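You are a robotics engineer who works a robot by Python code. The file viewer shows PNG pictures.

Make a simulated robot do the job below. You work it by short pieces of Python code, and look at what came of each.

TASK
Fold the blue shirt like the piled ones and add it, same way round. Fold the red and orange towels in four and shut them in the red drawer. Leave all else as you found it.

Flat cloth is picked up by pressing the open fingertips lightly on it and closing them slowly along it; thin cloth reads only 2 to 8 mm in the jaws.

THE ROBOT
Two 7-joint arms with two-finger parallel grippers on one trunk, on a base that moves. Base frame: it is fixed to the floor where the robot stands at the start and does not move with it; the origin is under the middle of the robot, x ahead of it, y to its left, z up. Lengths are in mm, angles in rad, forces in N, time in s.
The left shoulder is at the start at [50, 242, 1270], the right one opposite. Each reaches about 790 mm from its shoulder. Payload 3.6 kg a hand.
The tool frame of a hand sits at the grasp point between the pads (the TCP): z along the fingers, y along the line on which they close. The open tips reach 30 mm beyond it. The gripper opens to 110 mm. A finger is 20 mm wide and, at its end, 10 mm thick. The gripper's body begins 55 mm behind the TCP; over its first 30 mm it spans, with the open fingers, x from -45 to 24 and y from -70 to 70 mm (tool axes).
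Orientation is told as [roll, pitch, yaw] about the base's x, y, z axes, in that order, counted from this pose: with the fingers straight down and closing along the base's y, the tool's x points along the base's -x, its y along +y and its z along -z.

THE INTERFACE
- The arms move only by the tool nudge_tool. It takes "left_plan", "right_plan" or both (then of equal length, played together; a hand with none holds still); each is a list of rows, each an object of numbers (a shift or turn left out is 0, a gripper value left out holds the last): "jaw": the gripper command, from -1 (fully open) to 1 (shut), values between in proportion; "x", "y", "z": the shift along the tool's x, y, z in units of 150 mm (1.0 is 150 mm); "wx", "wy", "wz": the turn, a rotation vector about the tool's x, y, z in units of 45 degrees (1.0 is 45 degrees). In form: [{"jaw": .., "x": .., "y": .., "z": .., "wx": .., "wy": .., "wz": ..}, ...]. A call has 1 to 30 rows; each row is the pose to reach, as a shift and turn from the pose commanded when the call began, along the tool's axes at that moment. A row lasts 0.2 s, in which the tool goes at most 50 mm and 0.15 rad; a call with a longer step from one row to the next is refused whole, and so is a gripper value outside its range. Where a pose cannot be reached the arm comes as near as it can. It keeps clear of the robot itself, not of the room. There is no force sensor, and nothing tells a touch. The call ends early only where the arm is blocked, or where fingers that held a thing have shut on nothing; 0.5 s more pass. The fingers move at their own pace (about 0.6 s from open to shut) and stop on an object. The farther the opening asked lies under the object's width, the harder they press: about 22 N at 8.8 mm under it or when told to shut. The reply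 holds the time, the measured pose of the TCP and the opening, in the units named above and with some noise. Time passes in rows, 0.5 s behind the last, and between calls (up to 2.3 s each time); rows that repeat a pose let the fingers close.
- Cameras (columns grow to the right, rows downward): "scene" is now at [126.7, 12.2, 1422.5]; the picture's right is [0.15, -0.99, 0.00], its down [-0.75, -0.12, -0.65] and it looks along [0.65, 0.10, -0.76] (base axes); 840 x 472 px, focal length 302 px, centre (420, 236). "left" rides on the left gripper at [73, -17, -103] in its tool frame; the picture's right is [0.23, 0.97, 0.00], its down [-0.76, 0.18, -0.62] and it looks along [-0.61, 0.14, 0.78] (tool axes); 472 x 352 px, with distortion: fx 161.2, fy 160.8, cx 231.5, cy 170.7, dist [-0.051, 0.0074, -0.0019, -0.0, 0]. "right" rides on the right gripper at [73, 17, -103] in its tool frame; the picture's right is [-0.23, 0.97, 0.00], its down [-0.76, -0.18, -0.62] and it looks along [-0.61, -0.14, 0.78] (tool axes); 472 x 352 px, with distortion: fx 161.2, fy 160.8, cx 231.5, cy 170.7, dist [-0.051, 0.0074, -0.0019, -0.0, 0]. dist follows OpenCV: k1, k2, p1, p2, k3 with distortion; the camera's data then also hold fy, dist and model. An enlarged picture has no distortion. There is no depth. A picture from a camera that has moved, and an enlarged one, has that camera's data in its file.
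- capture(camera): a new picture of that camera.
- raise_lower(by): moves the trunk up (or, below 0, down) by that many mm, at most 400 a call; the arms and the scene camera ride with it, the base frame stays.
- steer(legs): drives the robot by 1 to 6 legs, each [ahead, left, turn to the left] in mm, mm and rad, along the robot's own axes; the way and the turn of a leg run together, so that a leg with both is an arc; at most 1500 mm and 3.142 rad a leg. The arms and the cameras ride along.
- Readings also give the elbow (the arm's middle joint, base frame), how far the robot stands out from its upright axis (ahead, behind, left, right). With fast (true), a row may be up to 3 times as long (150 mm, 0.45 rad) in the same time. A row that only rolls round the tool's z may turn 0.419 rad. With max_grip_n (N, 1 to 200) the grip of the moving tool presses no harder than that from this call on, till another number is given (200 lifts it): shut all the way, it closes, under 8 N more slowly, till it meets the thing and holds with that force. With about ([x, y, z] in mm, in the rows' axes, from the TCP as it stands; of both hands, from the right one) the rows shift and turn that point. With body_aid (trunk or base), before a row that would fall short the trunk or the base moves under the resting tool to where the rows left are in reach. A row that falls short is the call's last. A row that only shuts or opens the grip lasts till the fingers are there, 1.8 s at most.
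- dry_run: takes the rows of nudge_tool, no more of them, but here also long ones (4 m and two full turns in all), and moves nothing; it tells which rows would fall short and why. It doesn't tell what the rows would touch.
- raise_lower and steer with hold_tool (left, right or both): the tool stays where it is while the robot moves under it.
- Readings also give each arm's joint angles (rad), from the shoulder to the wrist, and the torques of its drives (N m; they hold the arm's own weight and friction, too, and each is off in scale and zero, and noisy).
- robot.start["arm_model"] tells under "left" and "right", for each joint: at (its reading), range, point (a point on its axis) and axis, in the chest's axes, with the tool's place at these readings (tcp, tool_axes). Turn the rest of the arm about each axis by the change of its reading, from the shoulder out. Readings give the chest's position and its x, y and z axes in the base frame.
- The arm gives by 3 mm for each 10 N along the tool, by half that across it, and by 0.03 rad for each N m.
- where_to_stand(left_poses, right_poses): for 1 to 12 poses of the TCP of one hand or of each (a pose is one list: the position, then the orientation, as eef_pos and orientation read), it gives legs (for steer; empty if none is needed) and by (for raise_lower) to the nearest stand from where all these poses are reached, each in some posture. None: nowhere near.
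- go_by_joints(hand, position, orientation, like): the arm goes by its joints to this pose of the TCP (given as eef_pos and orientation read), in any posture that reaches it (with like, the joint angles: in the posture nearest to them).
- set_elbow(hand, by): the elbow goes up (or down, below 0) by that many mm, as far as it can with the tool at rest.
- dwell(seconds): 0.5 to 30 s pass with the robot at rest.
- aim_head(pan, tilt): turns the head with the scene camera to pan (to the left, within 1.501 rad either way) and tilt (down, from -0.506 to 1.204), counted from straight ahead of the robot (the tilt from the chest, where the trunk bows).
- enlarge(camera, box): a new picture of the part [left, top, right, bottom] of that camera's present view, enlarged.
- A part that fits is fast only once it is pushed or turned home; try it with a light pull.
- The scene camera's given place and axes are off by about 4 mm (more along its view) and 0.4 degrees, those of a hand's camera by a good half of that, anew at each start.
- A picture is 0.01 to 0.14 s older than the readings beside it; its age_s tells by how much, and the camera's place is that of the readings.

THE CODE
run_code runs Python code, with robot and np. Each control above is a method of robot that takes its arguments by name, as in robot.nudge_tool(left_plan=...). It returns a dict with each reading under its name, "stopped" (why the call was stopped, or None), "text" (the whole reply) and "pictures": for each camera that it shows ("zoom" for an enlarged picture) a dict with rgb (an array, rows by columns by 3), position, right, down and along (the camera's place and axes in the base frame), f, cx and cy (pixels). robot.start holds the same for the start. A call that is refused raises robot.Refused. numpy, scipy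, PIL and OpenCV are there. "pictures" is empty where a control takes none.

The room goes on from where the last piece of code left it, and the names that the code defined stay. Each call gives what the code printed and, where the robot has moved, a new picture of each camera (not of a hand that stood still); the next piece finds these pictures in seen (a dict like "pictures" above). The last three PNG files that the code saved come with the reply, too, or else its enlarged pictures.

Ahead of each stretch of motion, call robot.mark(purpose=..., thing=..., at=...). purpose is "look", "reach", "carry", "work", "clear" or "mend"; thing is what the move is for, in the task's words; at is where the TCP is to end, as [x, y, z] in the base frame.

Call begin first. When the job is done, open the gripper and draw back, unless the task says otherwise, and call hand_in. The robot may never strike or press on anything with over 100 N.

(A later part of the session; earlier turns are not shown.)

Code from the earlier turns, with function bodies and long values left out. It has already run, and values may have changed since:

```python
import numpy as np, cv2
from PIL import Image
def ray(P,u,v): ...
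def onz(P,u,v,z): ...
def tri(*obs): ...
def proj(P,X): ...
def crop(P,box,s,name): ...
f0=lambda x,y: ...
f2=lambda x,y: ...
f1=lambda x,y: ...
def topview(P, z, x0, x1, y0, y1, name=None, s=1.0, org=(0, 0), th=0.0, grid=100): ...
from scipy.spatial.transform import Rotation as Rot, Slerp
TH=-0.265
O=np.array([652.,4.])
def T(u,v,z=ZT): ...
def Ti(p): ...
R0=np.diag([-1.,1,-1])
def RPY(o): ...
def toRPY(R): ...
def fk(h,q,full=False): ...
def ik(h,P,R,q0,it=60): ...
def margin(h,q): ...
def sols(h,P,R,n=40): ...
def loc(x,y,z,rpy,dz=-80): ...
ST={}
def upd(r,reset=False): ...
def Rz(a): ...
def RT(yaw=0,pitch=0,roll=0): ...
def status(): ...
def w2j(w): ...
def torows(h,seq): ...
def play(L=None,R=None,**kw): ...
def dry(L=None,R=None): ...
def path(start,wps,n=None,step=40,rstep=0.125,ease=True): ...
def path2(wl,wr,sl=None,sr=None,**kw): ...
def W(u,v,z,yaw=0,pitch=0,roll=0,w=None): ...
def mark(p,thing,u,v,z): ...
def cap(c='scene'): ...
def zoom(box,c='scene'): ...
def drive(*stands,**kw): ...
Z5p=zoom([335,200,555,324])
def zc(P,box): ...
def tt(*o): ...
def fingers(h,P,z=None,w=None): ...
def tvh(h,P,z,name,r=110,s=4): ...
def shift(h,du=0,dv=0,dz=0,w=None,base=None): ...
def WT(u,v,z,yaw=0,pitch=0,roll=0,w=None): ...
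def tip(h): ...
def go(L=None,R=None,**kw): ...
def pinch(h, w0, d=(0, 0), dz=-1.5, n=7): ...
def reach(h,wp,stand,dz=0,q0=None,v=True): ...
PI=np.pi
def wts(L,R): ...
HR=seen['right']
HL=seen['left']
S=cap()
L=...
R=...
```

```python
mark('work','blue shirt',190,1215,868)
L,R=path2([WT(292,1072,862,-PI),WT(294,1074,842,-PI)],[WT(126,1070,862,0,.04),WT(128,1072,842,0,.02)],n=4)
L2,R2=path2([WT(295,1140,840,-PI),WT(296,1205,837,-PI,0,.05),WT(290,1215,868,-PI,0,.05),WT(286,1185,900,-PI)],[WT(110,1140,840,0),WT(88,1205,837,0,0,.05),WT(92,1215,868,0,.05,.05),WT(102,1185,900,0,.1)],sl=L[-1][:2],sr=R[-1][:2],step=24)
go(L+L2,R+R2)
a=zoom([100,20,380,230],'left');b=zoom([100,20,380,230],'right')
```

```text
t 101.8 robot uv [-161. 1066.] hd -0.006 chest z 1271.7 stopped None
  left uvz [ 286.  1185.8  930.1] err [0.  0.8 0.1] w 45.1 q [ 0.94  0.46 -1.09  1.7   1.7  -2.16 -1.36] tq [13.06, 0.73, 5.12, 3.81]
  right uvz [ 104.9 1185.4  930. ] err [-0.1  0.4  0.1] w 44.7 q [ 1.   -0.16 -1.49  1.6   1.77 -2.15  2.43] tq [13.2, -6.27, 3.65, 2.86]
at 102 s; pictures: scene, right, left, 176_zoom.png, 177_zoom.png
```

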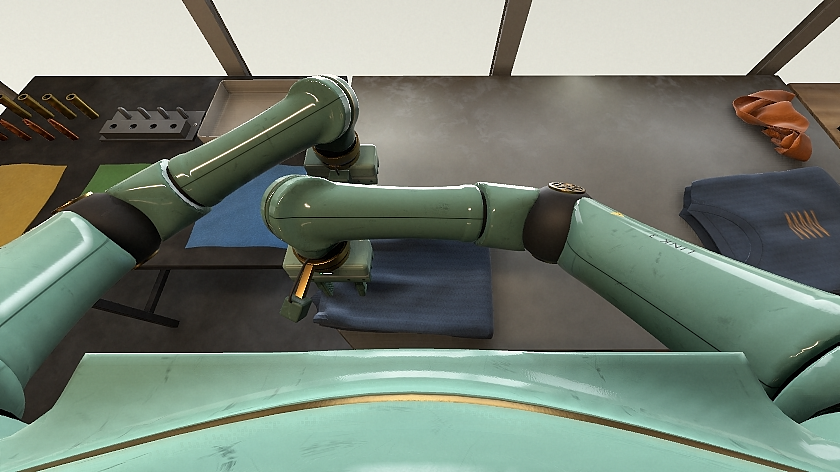

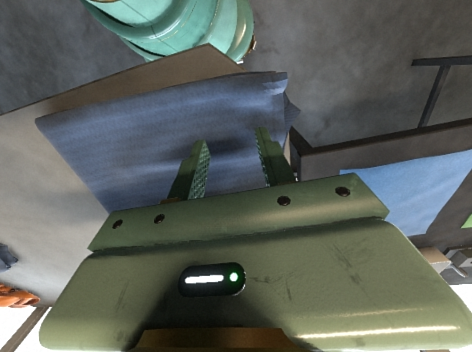

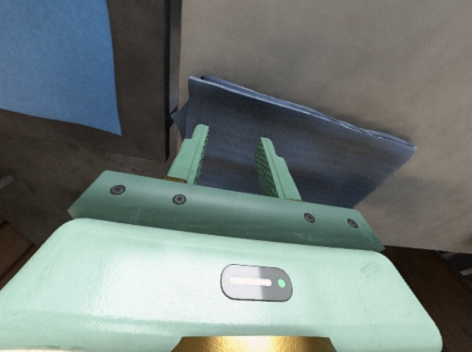

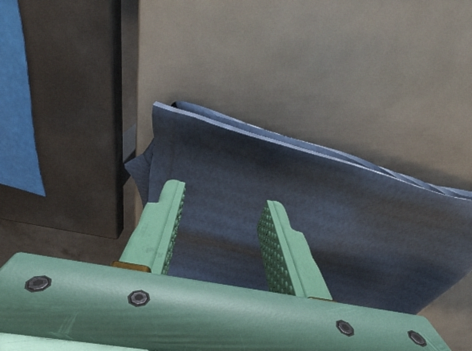

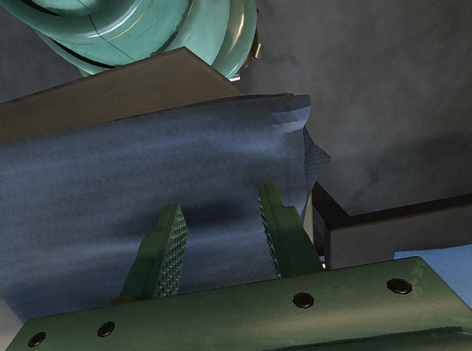

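```python
HR=seen['right'];HL=seen['left'];S=seen['scene']
topview(HR,833,-50,300,880,1330,'t0.png',s=2,org=O,th=TH,grid=50)
topview(HL,833,100,450,880,1330,'t1.png',s=2,org=O,th=TH,grid=50)
c=zoom([280,225,520,360]);Image.fromarray(c['rgb']).save('t2.png')
print(tt((S,313,320),(HR,287,72)),tt((S,491,337),(HR,36,118)))
```

```text
(array([  54.1, 1240.4,  896.9]), [0.3, 0.3]) (array([ 32.6, 937. , 843.2]), [0.8, 0.8])
at 102 s; pictures: t0.png, t1.png, t2.png
```

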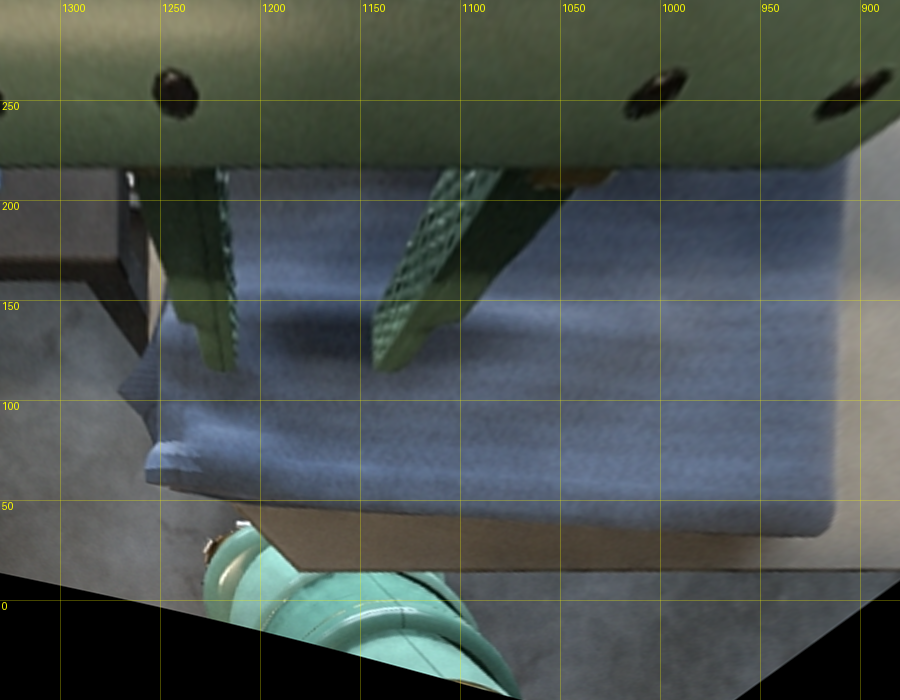

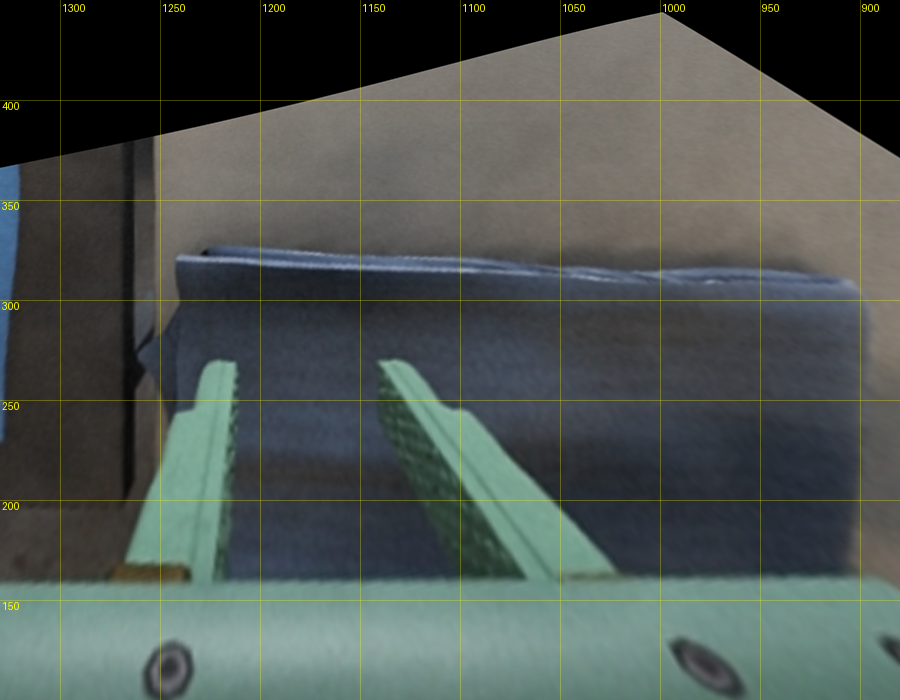

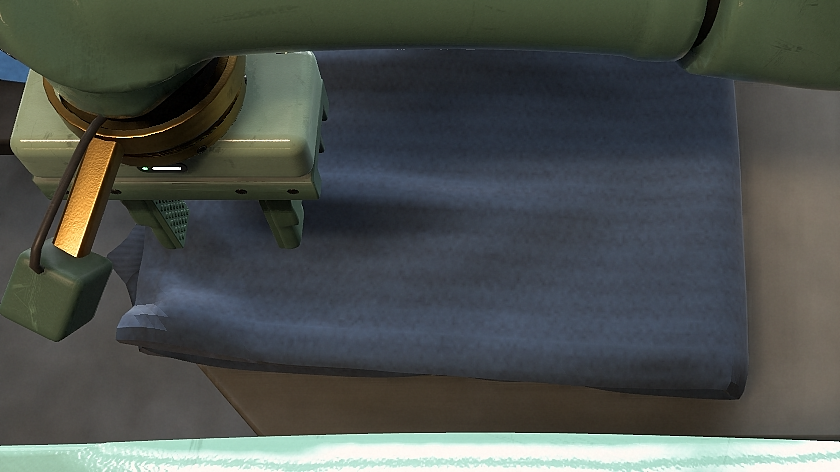

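```python
mark('reach','blue shirt',171,920,858)
r=drive((-215,930,0))
PY=-0.061
def tiltgrip(u,vi,w,yaw,zi=829.5,zo=821.5,dz=0,wj=None):
    # inner fingertip fixed at (u,vi,zi); outer one on the table toward -v
    d=np.array([np.sin(-PY),np.cos(PY)]);t=np.arcsin((zi-zo)/(w+10));hd=np.sqrt((w+10)**2-(zi-zo)**2)/2
    c=np.array([u,vi])-d*hd
    R=Rz(TH+PY)@Rot.from_euler('x',t).as_matrix()@Rz(yaw)@R0
    return (T(c[0],c[1],(zi+zo)/2+dz)-30*R[:,2],R,w if wj is None else wj)
gl=tiltgrip(261,943,54,-PI,dz=40);gr=tiltgrip(85,955,54,0,dz=40)
L,R=path2([gl],[gr])
go(L,R)
tvh('left',cap('left'),833,'t0.png',s=3);tvh('right',cap('right'),833,'t1.png',s=3)
```

```text
legs [[-53.2, -136.41, 0.01]]
t 103.7 robot uv [-218.  934.] hd -0.002 chest z 1271.6 stopped None
  left uvz [ 231.4 1056.3  930.5] err [0. 0. 0.] w 45.1 q [ 0.94  0.46 -1.09  1.7   1.7  -2.16 -1.36] tq [12.74, 0.74, 5.38, 4.3]
  right uvz [  50.5 1054.7  930.2] err [0. 0. 0.] w 44.7 q [ 1.   -0.16 -1.49  1.6   1.77 -2.16  2.43] tq [12.66, -5.75, 3.46, 3.34]
t 105.4 robot uv [-218.  934.] hd -0.002 chest z 1271.4 stopped None
  left uvz [258.7 908.2 895.4] err [-0.2  0.6  0.1] w 54.1 q [ 1.04 -0.08 -1.22  1.07  1.48 -2.08 -1.47] tq [14.11, -3.8, 3.93, 3.99]
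  right uvz [ 83.  919.7 894.8] err [ 0.2  0.2 -0.5] w 53.7 q [ 0.84  0.35 -1.4   2.01  1.47 -1.98  2.23] tq [12.92, -2.19, 3.21, 3.46]
at 105 s; pictures: scene, right, left, t0.png, t1.png
```

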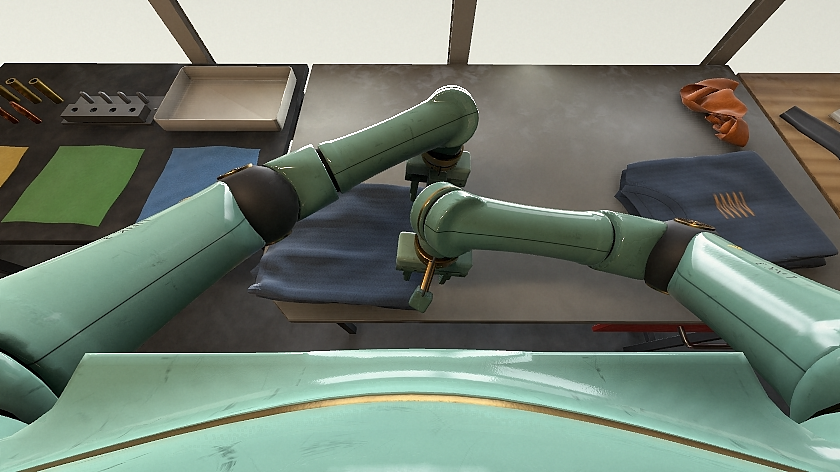

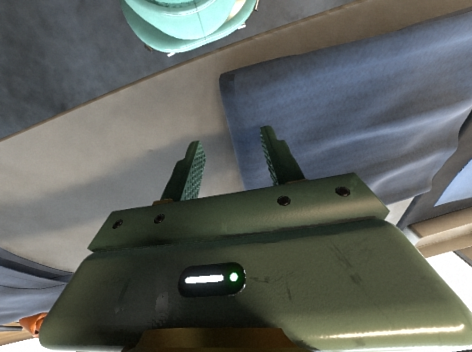

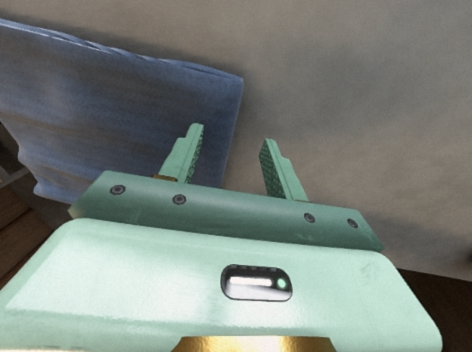

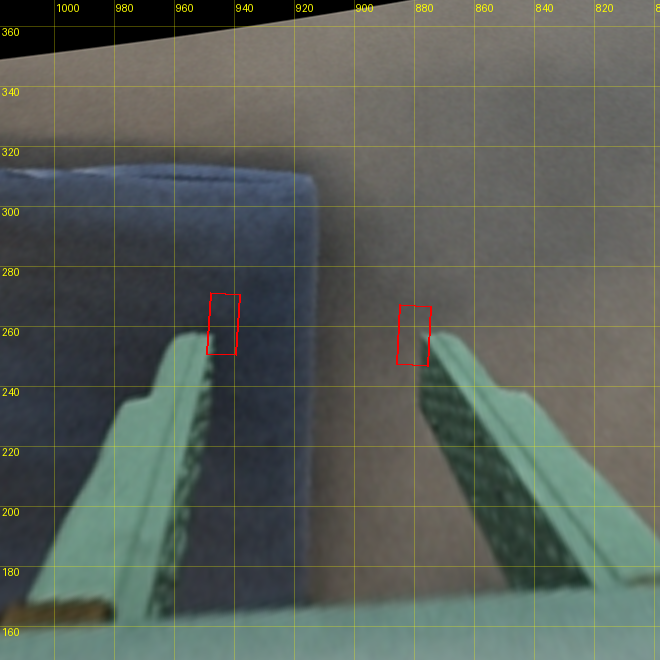

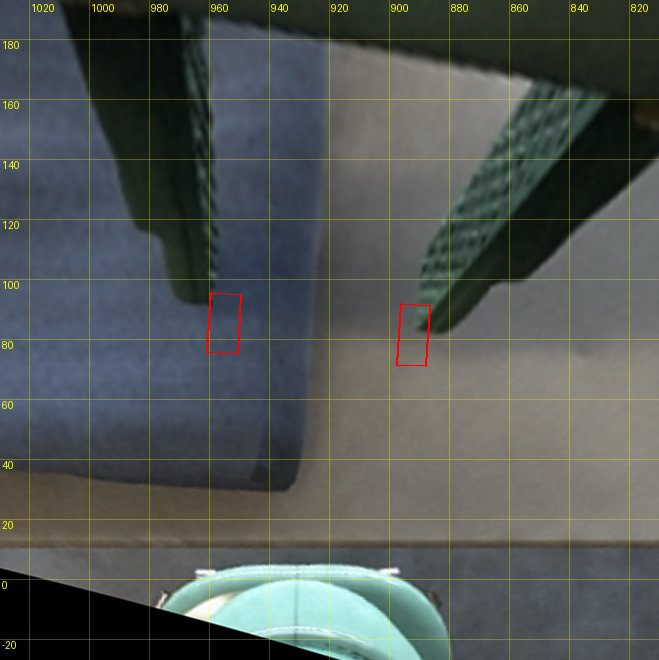

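```python
GL=(260,956);GR=(84,969)
L,R=path2([tiltgrip(*GL,54,-PI,dz=18),tiltgrip(*GL,54,-PI)],[tiltgrip(*GR,54,0,dz=18),tiltgrip(*GR,54,0)],n=4)
go(L,R)
for h in('left','right'): print([Ti(F.mean(0)).round(1) for F in fingers(h,None)])
```

```text
t 106.7 robot uv [-218.  934.] hd -0.002 chest z 1271.3 stopped None
  left uvz [258.8 920.4 856.4] err [ 0.9 -0.2  1.1] w 54.3 q [ 0.99 -0.07 -1.24  1.    1.38 -1.95 -1.58] tq [12.69, -3.67, 2.66, 3.93]
  right uvz [ 82.1 934.  856.6] err [0.3 0.5 1.3] w 53.7 q [ 0.78  0.3  -1.42  1.89  1.34 -1.88  2.13] tq [9.86, -1.45, 2.7, 2.7]
[array([260.8, 956. , 830.7]), array([257. , 892.3, 822.6])]
[array([ 80.4, 906.3, 822.8]), array([ 84.4, 969.4, 830.9])]
at 107 s; pictures: scene, right, left
```

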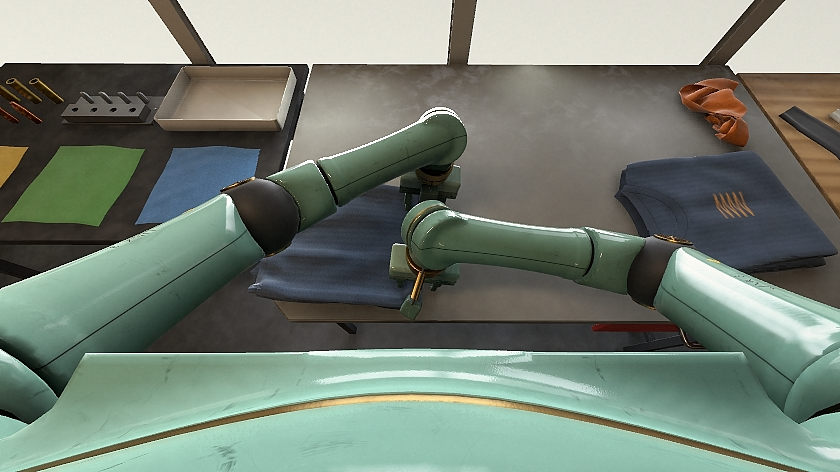

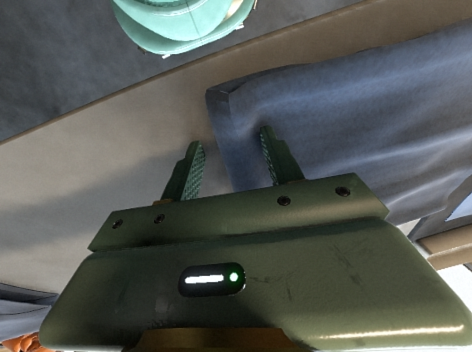

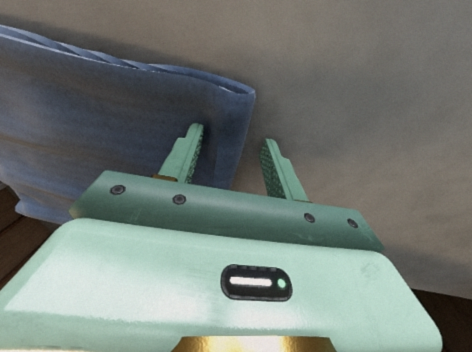

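```python
mark('work','blue shirt',172,945,856)
ws=[48,42,36,30,24,19,15]
L=[tiltgrip(*GL,w,-PI,dz=-.5) for w in ws]+[tiltgrip(*GL,14,-PI,dz=-.4,wj=0)]
R=[tiltgrip(*GR,w,0,dz=-.5) for w in ws]+[tiltgrip(*GR,14,0,dz=-.4,wj=0)]
go(L,R)
a=zoom([130,50,330,200],'left');b=zoom([130,50,330,200],'right')
```

```text
t 109.0 robot uv [-218.  934.] hd -0.002 chest z 1271.5 stopped None
  left uvz [258.4 933.1 856.7] err [-0.3 -1.7  3.3] w 9.9 q [ 1.02 -0.17 -1.3   0.86  1.37 -2.09 -1.49] tq [10.38, -1.28, 2.1, 2.34]
  right uvz [ 82.7 947.5 856.7] err [ 0.  -0.2  3.3] w 10.3 q [ 0.69  0.37 -1.35  1.93  1.19 -1.6   1.93] tq [7.77, 0.59, 1.69, 2.23]
at 109 s; pictures: scene, right, left, 191_zoom.png, 192_zoom.png
```

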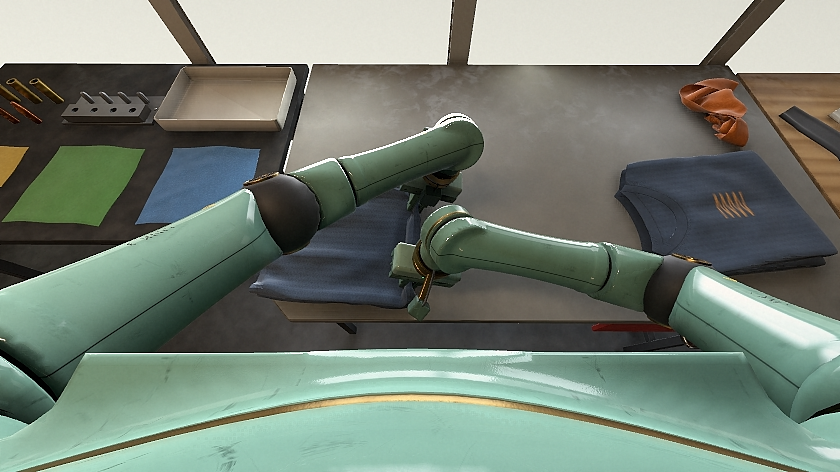

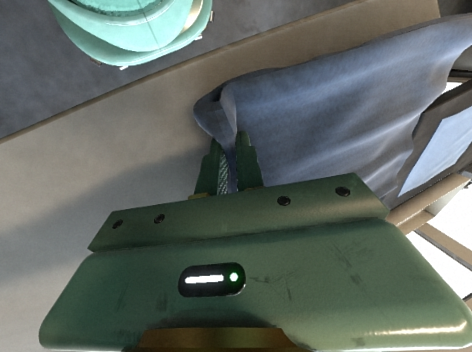

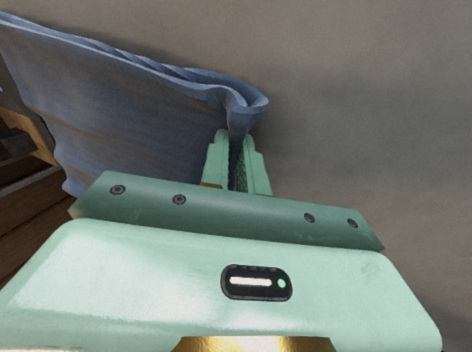

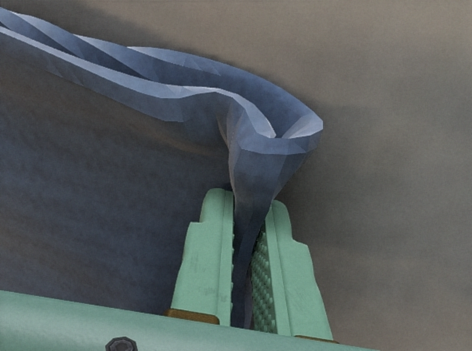

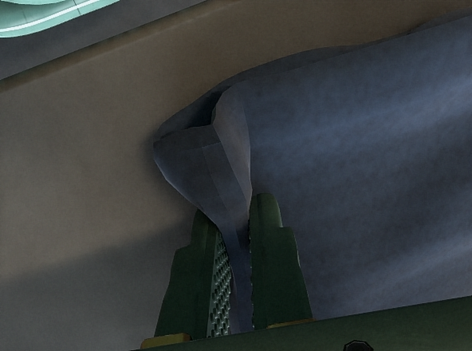

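```python
def pair(cu,cv,z,ang,roll=0,half=88.3,pitchL=0,pitchR=0):
    # ang: turn of the packet about the vertical; 0 = as picked (left far, right near, packet toward +v). roll>0: fingers point toward the packet
    out=[]
    for s,yaw,p in((1,-PI,pitchL),(-1,0,pitchR)):
        R=Rz(TH)@Rot.from_euler('y',p).as_matrix()@Rz(ang)@Rot.from_euler('x',roll).as_matrix()@Rz(yaw)@R0
        out.append((T(cu+s*half*np.cos(ang),cv+s*half*np.sin(ang),z)-30*R[:,2],R,None))
    return out
print(tip('left'),tip('right'))
mark('carry','blue shirt',190,1010,1200)
wp=[pair(174,960,860,PY,.3),pair(186,1010,940,PY,.12)]
L,R=path2([w[0] for w in wp],[w[1] for w in wp],step=28)
go(L,R)
a=cap('left');b=cap('right')
```

```text
[259.17837813 942.98177184 828.39776117] [ 83.53021647 957.5994185  828.44819328]
t 111.1 robot uv [-218.  934.] hd -0.002 chest z 1271.8 stopped None
  left uvz [ 274.4 1001.2  969.9] err [0.4 0.2 0.1] w 7.7 q [ 1.1   0.2  -1.12  1.42  1.79 -2.38 -1.3 ] tq [15.56, -1.14, 4.98, 3.45]
  right uvz [  97.8 1011.7  970.1] err [ 0.2 -0.1  0.3] w 8.4 q [ 1.07  0.04 -1.41  1.82  1.73 -2.11  2.44] tq [13.46, -3.21, 4.15, 3.26]
at 111 s; pictures: scene, right, left
```

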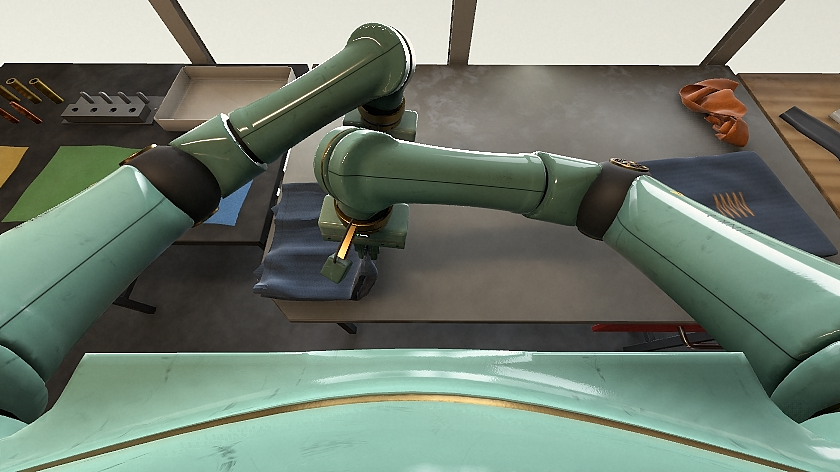

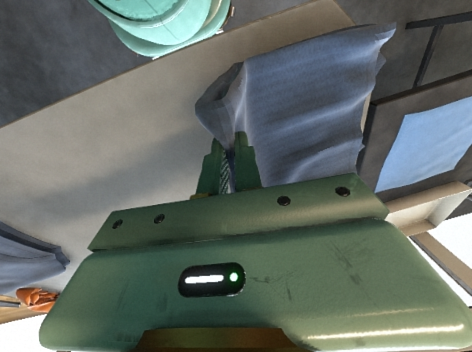

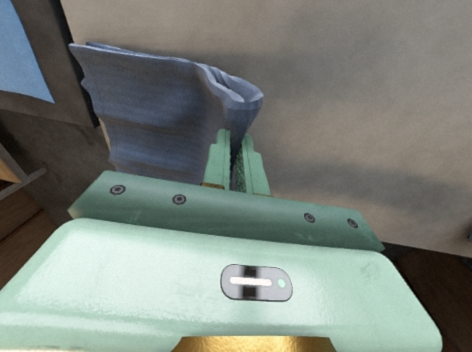

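```python
r=robot.raise_lower(by=230);upd(r,True);status();print(ST['chest position'],ST['chest axes'])
print(tip('left'),tip('right'))
```

```text
t 114.7 robot uv [-218.  934.] hd -0.002 chest z 1502.9 stopped None
  left uvz [ 273.6 1002.  1198.9] err [0. 0. 0.] w 7.7 q [ 1.18  0.2  -1.31  1.27  1.79 -2.11 -1.48] tq [16.64, -0.06, 5.95, 3.27]
  right uvz [  97.8 1012.6 1198.2] err [0. 0. 0.] w 8.4 q [ 1.4   0.04 -1.77  1.73  1.79 -1.53  2.24] tq [16.9, -1.39, 4.88, 1.06]
[689.6, 960.0, 1502.9] [[0.9652, -0.2615, -0.0059], [0.2615, 0.9652, -0.0001], [0.0057, -0.0014, 1.0]]
[ 273.93244679 1005.6766028  1169.12311722] [  97.96787955 1015.94442926 1168.39139089]
at 115 s; pictures: scene, right, left
```

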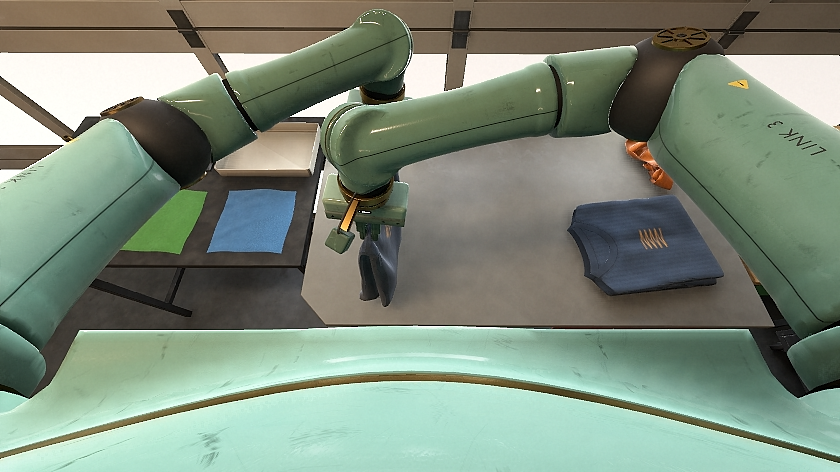

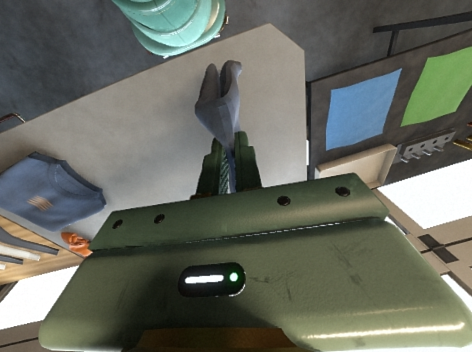

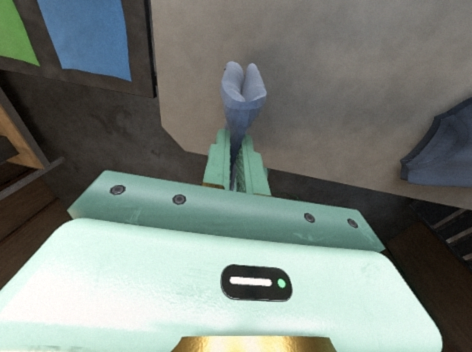

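```python
angs=np.linspace(PY,PI+0.139,9)[1:]
cv_=np.linspace(1005,934,9)[1:]
wp=[pair(190,v,1170+25*min(1,(i+1)/3),a,0) for i,(a,v) in enumerate(zip(angs,cv_))]
L,R=path2([w[0] for w in wp],[w[1] for w in wp])
print(len(L));dry(L,R)
wp1=wp[:4];wp2=wp[4:]
L,R=path2([w[0] for w in wp1],[w[1] for w in wp1])
go(L,R)
a=zoom([280,170,560,330])
```

```text
29
dry: left hand would fall short: row 27, 28, 29 (row 27: joint 6, 7 at its end (1 is at the shoulder); short by 2.0 mm and 0.524 rad; the last pose is in reach with the trunk moved by -250.0 mm; with body_aid the robot looks for a place from which the rows are in reach)
right hand would fall short: row 27, 28, 29 (row 27: joint 3, 7 at its end (1 is at the shoulder); short by 3.0 mm and 1.204 rad; the last pose is in reach with the trunk moved by -250.0 mm; with body_aid the robot looks for a place from which the rows are in reach)
t 119.4 robot uv [-218.  934.] hd -0.002 chest z 1501.1 stopped None
  left uvz [ 187.1 1057.  1226. ] err [ 0.5 -0.7  1. ] w 7.5 q [ 1.28  0.59 -1.48  1.85  1.94 -1.9   0.33] tq [13.47, 1.27, 6.55, 1.13]
  right uvz [ 193.9  881.  1226. ] err [ 0.5 -0.2  1. ] w 8.1 q [ 1.36  0.36 -1.57  1.7   1.93 -1.84  0.31] tq [19.34, 0.23, 4.49, 0.55]
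at 120 s; pictures: scene, right, left, 204_zoom.png
```

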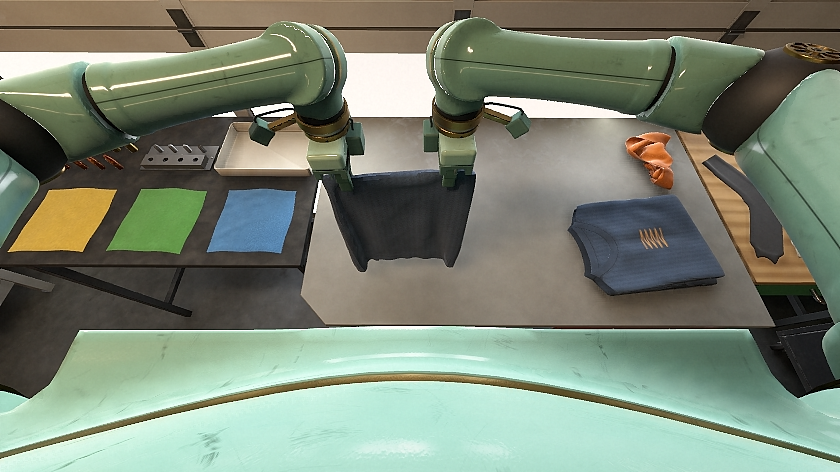

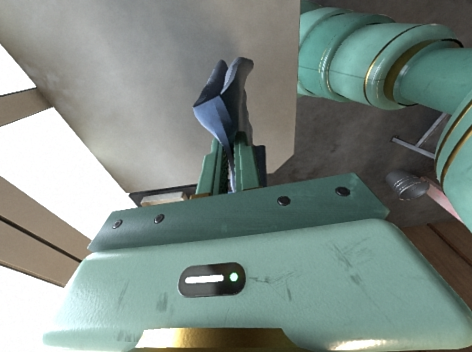

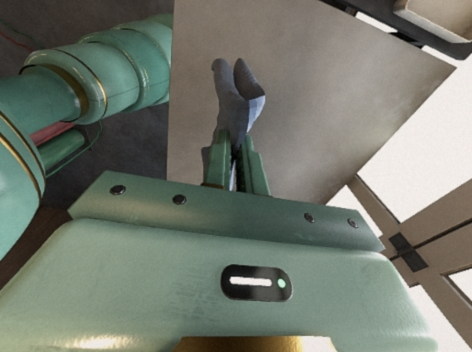

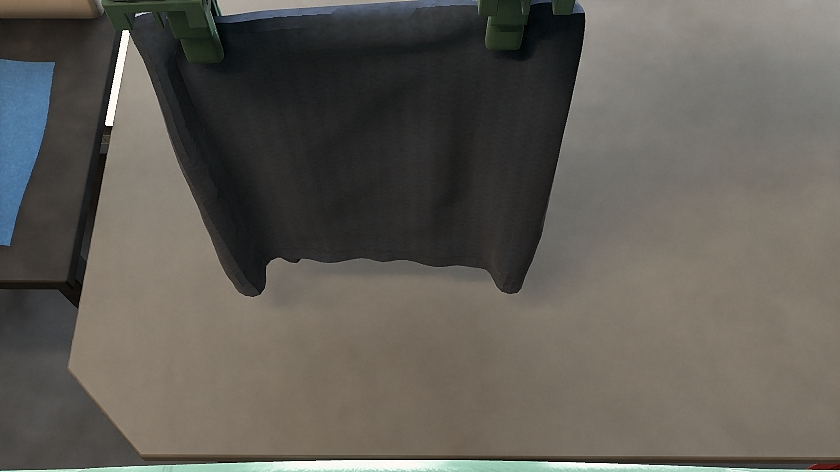

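```python
L,R=path2([w[0] for w in wp2],[w[1] for w in wp2])
go(L,R)
```

```text
t 124.6 robot uv [-218.  934.] hd -0.002 chest z 1502.8 stopped None
  left uvz [ 103.5  920.1 1227. ] err [ 1.  -1.6  2. ] w 7.3 q [ 1.47  0.2  -1.74  1.89  1.93 -1.7   2.37] tq [13.0, -0.72, 6.86, 1.34]
  right uvz [ 277.5  946.  1226.4] err [ 0.1 -0.2  1.4] w 7.9 q [ 1.26  0.02 -1.33  1.1   1.83 -1.98 -1.6 ] tq [22.26, -0.96, 3.96, 2.06]
at 125 s; pictures: scene, right, left
```

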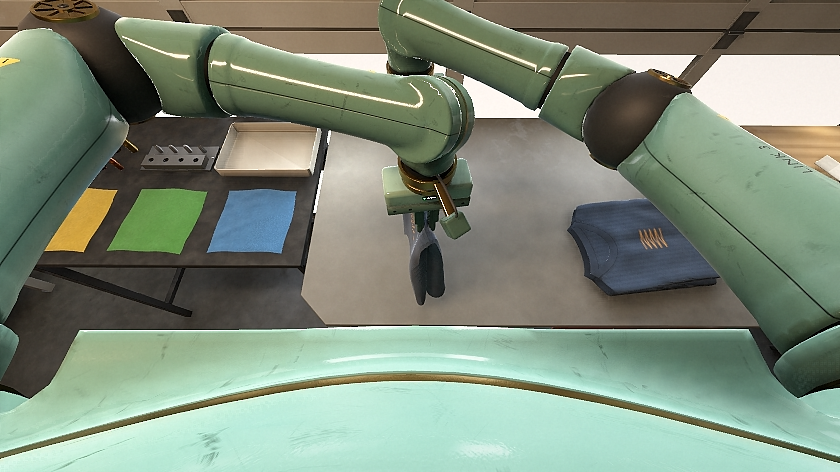

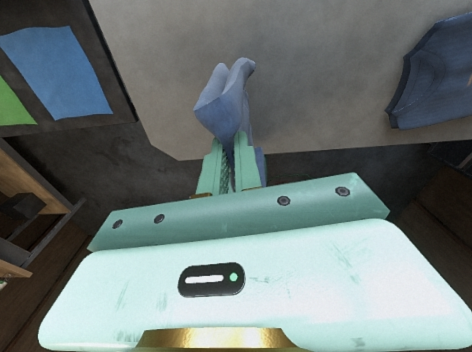

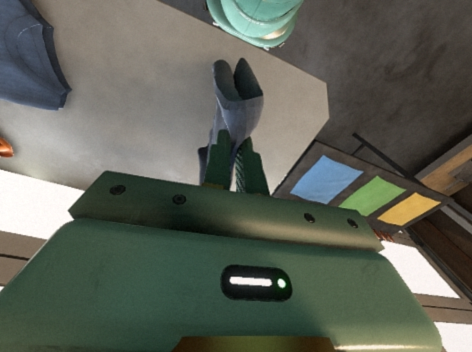

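```python
mark('carry','blue shirt',220,492,1228)
AX=np.array([-0.139,0.990])
def onaxis(s): return np.array([272.,122.])+(s-83)*AX
ANG=PI+0.139
w=pair(190,992,1200,ANG,0);L,R=path2([w[0]],[w[1]]);go(L,R)
r=drive((-188,434,0))
print(tip('left'),tip('right'),onaxis(455))
```

```text
t 127.2 robot uv [-218.  934.] hd -0.002 chest z 1502.7 stopped None
  left uvz [ 102.7  979.  1231.7] err [ 0.1 -0.8  1.7] w 7.3 q [ 1.47  0.39 -1.74  2.04  1.91 -1.72  2.34] tq [11.63, -0.3, 6.04, 1.67]
  right uvz [ 276.9 1004.4 1231.4] err [-0.5  0.2  1.4] w 7.9 q [ 1.29 -0.18 -1.32  0.85  1.79 -1.95 -1.65] tq [21.6, -1.26, 3.22, 1.92]
legs [[30.92, -499.86, 0.0]]
t 131.2 robot uv [-188.  445.] hd 0.0 chest z 1502.3 stopped None
  left uvz [ 133.   489.1 1231.3] err [0. 0. 0.] w 7.3 q [ 1.47  0.39 -1.74  2.04  1.91 -1.72  2.34] tq [12.33, 0.0, 6.22, 1.36]
  right uvz [ 307.6  514.6 1231.4] err [0. 0. 0.] w 7.9 q [ 1.29 -0.18 -1.32  0.86  1.79 -1.95 -1.65] tq [21.96, -1.74, 3.4, 2.44]
[ 133.0302616   488.96547766 1201.30039   ] [ 307.68995314  514.72445471 1201.40051   ] [220.292 490.28 ]
at 132 s; pictures: scene, right, left
```

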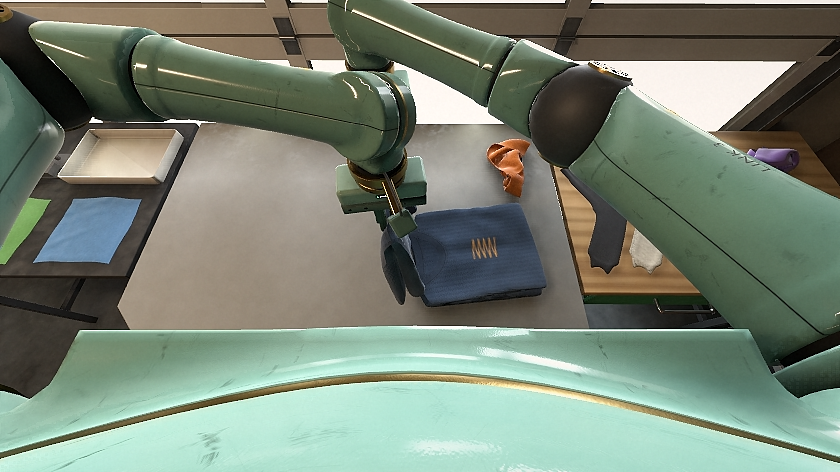

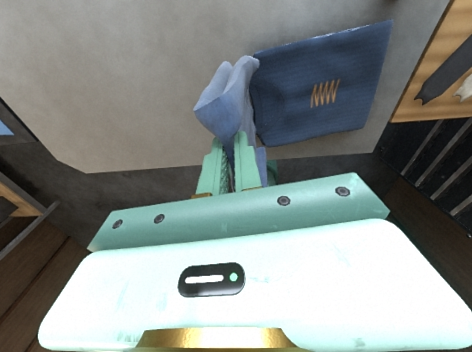

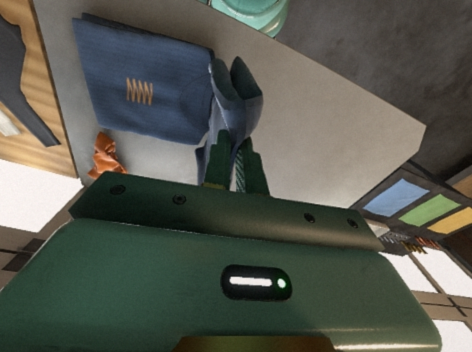

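```python
S=seen['scene'];HR=seen['right'];HL=seen['left']
Zp=zoom([370,190,570,320])
print('R',Ti(onz(HR,392,20,853)).round(),Ti(onz(HR,363,127,853)).round())
print('L',Ti(onz(HL,74,19,853)).round(),Ti(onz(HL,99,129,853)).round())
print('S',Ti(onz(S,520,203,853)).round(),Ti(onz(S,546,286,853)).round())
print(tt((HR,392,20),(S,520,203),(Z5p,577,45)),tt((HL,74,19),(S,546,286),(Z5p,700,346)))
```

```text
R [406. 141. 853.] [144. 108. 853.]
L [138. 104. 853.] [415. 132. 853.]
S [405. 136. 853.] [140. 106. 853.]
(array([406.3, 137.9, 852.3]), [2.1, 2.6, 1.4]) (array([138.3, 106.3, 855.1]), [0.8, 1.4, 0.7])
at 134 s; pictures: 213_zoom.png
```

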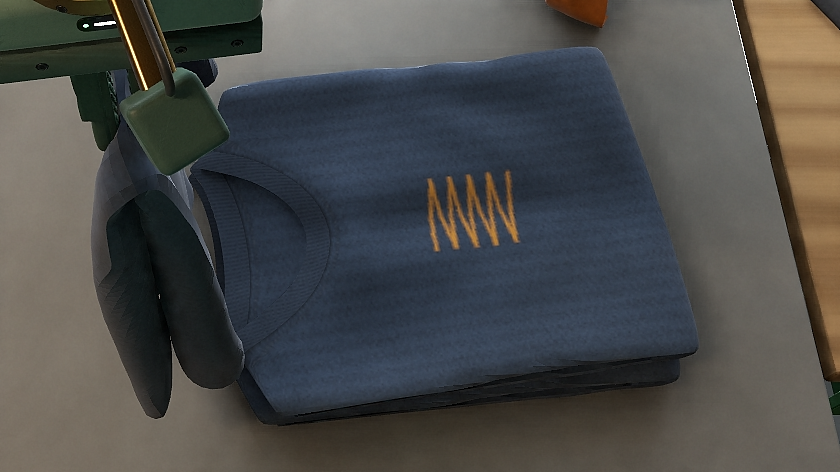

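```python
def lay(s,z,roll=0): return pair(*onaxis(s),z,ANG,roll)
mark('carry','blue shirt',268,150,908)
wp=[lay(440,1178),lay(365,1110),lay(288,1040,-.05)]
L,R=path2([w[0] for w in wp],[w[1] for w in wp],step=26)
go(L,R)
Zp=zoom([350,190,570,330])
```

```text
t 136.8 robot uv [-188.  445.] hd 0.0 chest z 1502.3 stopped None
  left uvz [ 155.8  312.4 1070.3] err [-0.4  1.2  0.3] w 7.3 q [ 1.08 -0.3  -1.81  1.    1.66 -1.56  2.01] tq [11.46, -4.92, 4.79, 2.72]
  right uvz [ 331.8  336.1 1070.4] err [0.7 0.4 0.4] w 7.9 q [ 1.    0.19 -1.28  0.89  1.53 -1.57 -2.14] tq [22.15, -0.81, 3.65, 2.31]
at 137 s; pictures: scene, right, left, 216_zoom.png
```

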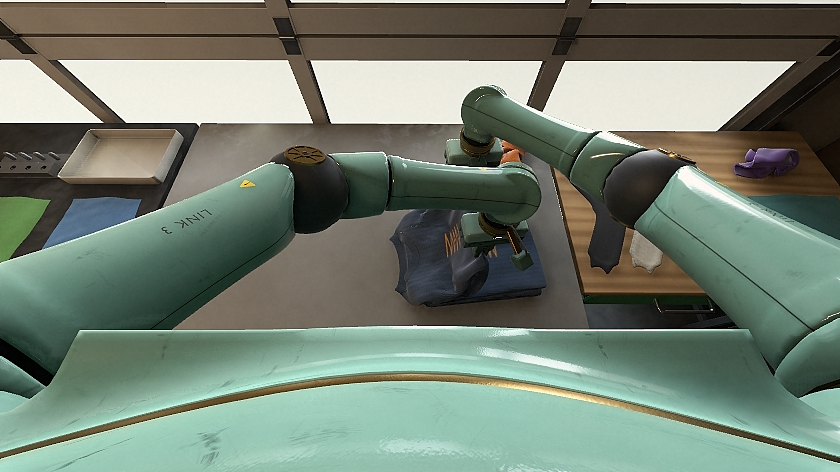

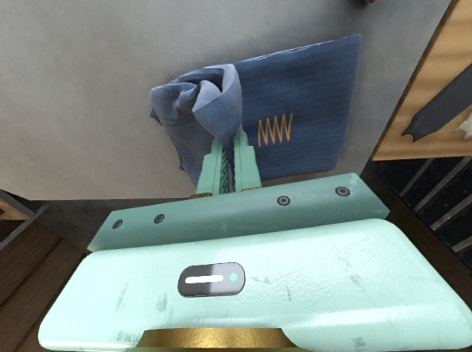

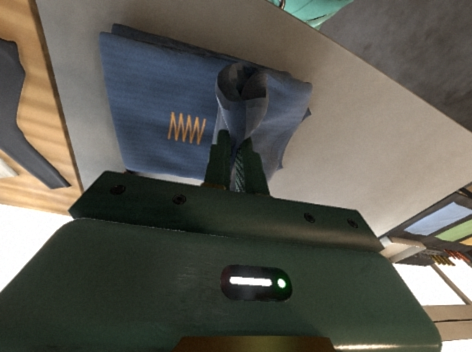

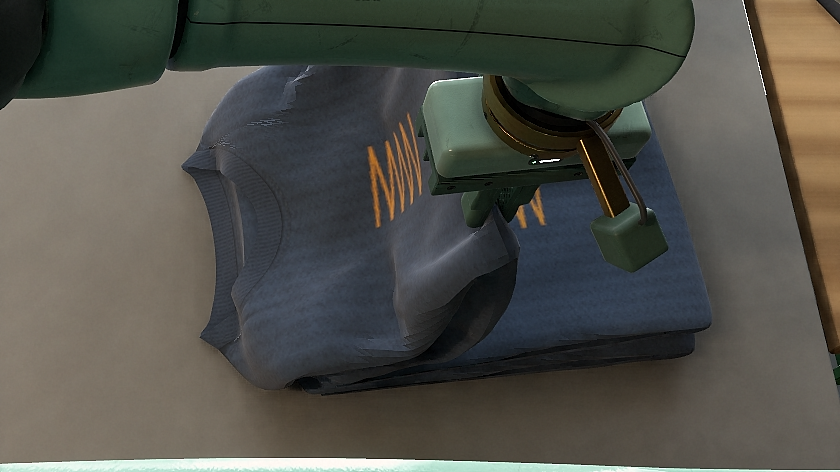

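```python
print([Ti(onz(Zp,*p,860)).round() for p in[(182,168),(201,338)]])
r=drive((-172,250,0),hold_tool='both')
r=robot.raise_lower(by=-140,hold_tool='both');upd(r,True);status()
for ro in (-.45,-.3,-.15,0):
    wp=[lay(200,965,ro/2),lay(112,884,ro)]
    L,R=path2([w[0] for w in wp],[w[1] for w in wp],step=26);print(ro);dry(L,R)
```

```text
[array([275., 532., 860.]), array([127., 510., 860.])]
legs [[15.62, -195.1, 0.0]]
t 140.4 robot uv [-180.  319.] hd 0.002 chest z 1502.4 stopped None
  left uvz [ 156.   310.6 1070.1] err [0. 0. 0.] w 7.3 q [ 1.14  0.12 -1.86  1.54  1.58 -1.54  2.14] tq [12.19, -1.47, 5.78, 2.45]
  right uvz [ 331.7  335.  1070.8] err [0. 0. 0.] w 7.9 q [ 1.05 -0.22 -1.28  0.45  1.46 -1.48 -2.18] tq [21.16, -3.64, 1.84, 2.67]
t 143.5 robot uv [-179.  320.] hd 0.0 chest z 1362.4 stopped None
  left uvz [ 156.9  310.7 1071.1] err [0. 0. 0.] w 7.3 q [ 1.48  0.17 -1.76  1.84  1.93 -1.74  2.37] tq [12.1, -0.73, 6.47, 1.64]
  right uvz [ 331.9  335.  1071. ] err [0. 0. 0.] w 7.9 q [ 1.22  0.01 -1.23  1.07  1.75 -1.98 -1.66] tq [20.98, -2.24, 3.88, 2.07]
-0.45
dry: left hand would fall short: row 7, 8, 9, 10, 11 (row 7: joint 2 at its end (1 is at the shoulder); short by 14.0 mm and 0.017 rad; no clear posture reaches the last pose from here; it does with the base 0.0 mm ahead and -100.0 to the left and the trunk moved by -300.0; with body_aid the robot looks for a place from which the rows are in reach)
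-0.3
dry: left hand would fall short: row 8, 9, 10, 11 (row 8: joint 2 at its end (1 is at the shoulder); short by 20.0 mm and 0.017 rad; no clear posture reaches the last pose from here; it does with the base 0.0 mm ahead and -100.0 to the left and the trunk moved by -300.0; with body_aid the robot looks for a place from which the rows are in reach)
-0.15
dry: left hand would fall short: row 9, 10, 11 (row 9: joint 2 at its end (1 is at the shoulder); short by 21.0 mm and 0.017 rad; no clear posture reaches the last pose from here; it does with the base 0.0 mm ahead and -100.0 to the left; it does with the tool turned by [-0.524, 0.07, 0.0] rad about the base axes; with body_aid the robot looks for a place from which the rows are in reach)
0
dry: left hand would fall short: row 10, 11 (row 10: the arm would meet the robot's body; short by 10.0 mm and 0.0 rad; the last pose is in reach with the trunk moved by -400.0 mm; with body_aid the robot looks for a place from which the rows are in reach)
at 144 s; pictures: scene
```

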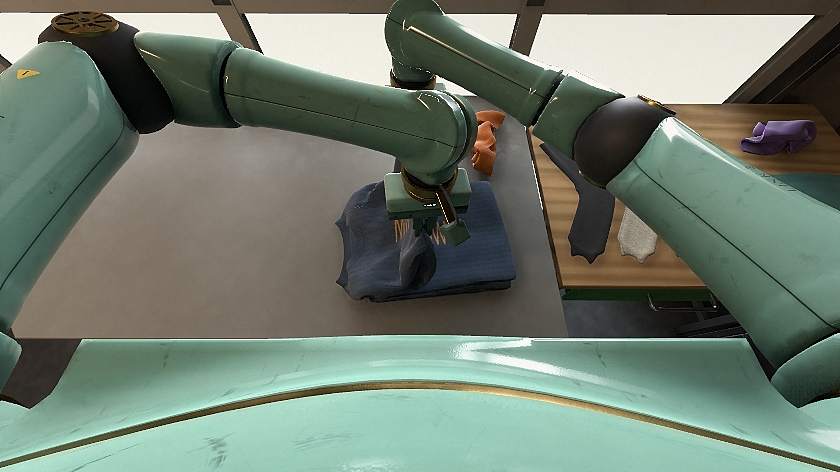

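```python
r=drive((-172,232,0),hold_tool='both')
wp=[lay(240,1030,-.1),lay(200,1000,-.15)]
L,R=path2([w[0] for w in wp],[w[1] for w in wp],step=22)
go(L,R)
S=cap();Zp=zoom([260,160,540,330])
topview(Zp,862,50,450,50,560,'t0.png',s=1.8,org=O,th=TH,grid=50)
```

```text
legs [[7.48, -87.65, 0.0]]
t 146.7 robot uv [-169.  230.] hd -0.001 chest z 1362.5 stopped None
  left uvz [ 157.   310.2 1069.6] err [0. 0. 0.] w 7.3 q [ 1.49  0.45 -1.8   2.08  1.87 -1.71  2.32] tq [11.54, 0.68, 5.79, 1.74]
  right uvz [ 332.2  334.6 1070.6] err [0. 0. 0.] w 7.9 q [ 1.26 -0.3  -1.23  0.68  1.65 -1.87 -1.76] tq [20.32, -2.24, 2.87, 2.53]
t 149.1 robot uv [-169.  230.] hd -0.001 chest z 1362.5 stopped None
  left uvz [ 168.8  220.9 1029.7] err [-0.1 -0.2  0. ] w 7.3 q [ 1.44  0.08 -1.86  1.7   1.93 -1.74  2.33] tq [12.25, -0.27, 6.49, 2.01]
  right uvz [ 343.5  245.3 1029.9] err [-0.3 -0.3  0.2] w 7.9 q [ 1.12  0.02 -1.18  1.02  1.64 -1.81 -1.83] tq [20.98, -1.27, 3.45, 3.0]
at 151 s; pictures: scene, right, left, t0.png
```

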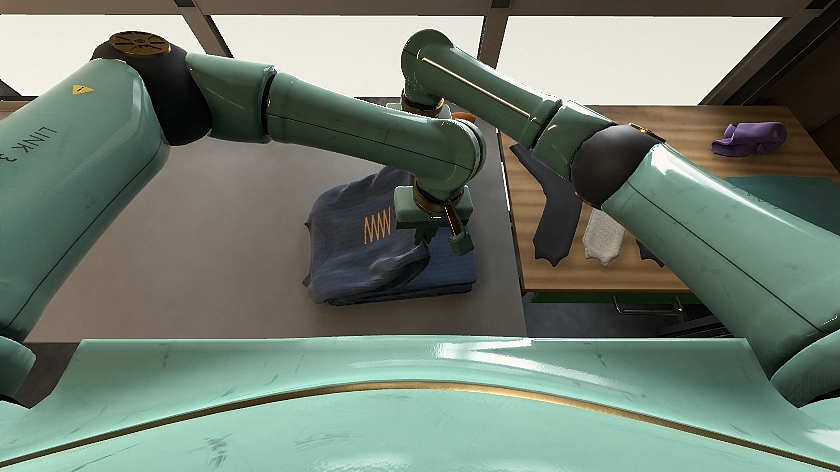

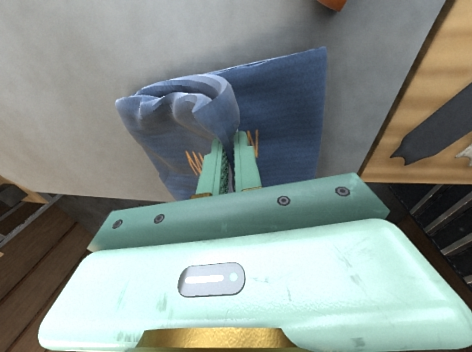

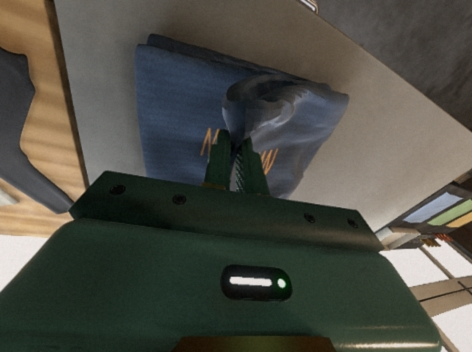

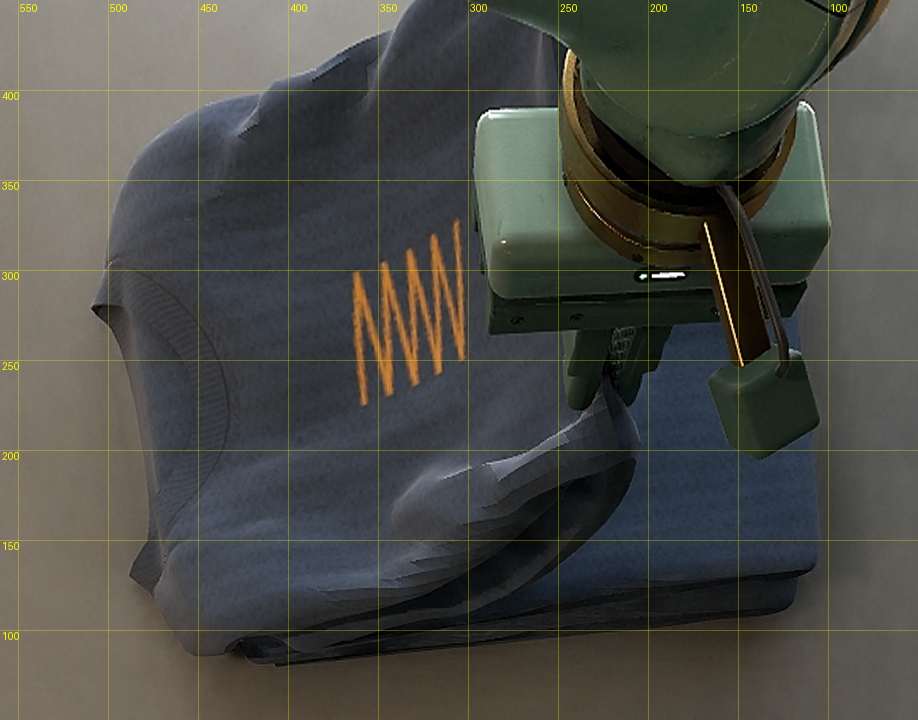

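```python
wp=[lay(160,978,-.2),lay(122,935,-.25)]
L,R=path2([w[0] for w in wp],[w[1] for w in wp],step=20)
go(L,R)
S=cap();Zp=zoom([260,160,540,330])
topview(Zp,865,50,450,50,560,'t0.png',s=1.8,org=O,th=TH,grid=50)
```

```text
t 155.8 robot uv [-169.  230.] hd -0.001 chest z 1361.9 stopped None
  left uvz [180.8 140.6 964.4] err [ 0.6 -0.5  0.3] w 7.0 q [ 1.25 -0.28 -1.89  1.11  1.92 -1.78  2.17] tq [12.24, -3.18, 5.02, 1.5]
  right uvz [354.6 164.7 964.4] err [-0.4 -0.8  0.3] w 7.9 q [ 0.98  0.19 -1.09  1.    1.59 -1.63 -2.14] tq [20.7, 0.03, 3.17, 3.88]
at 157 s; pictures: scene, right, left, t0.png
```

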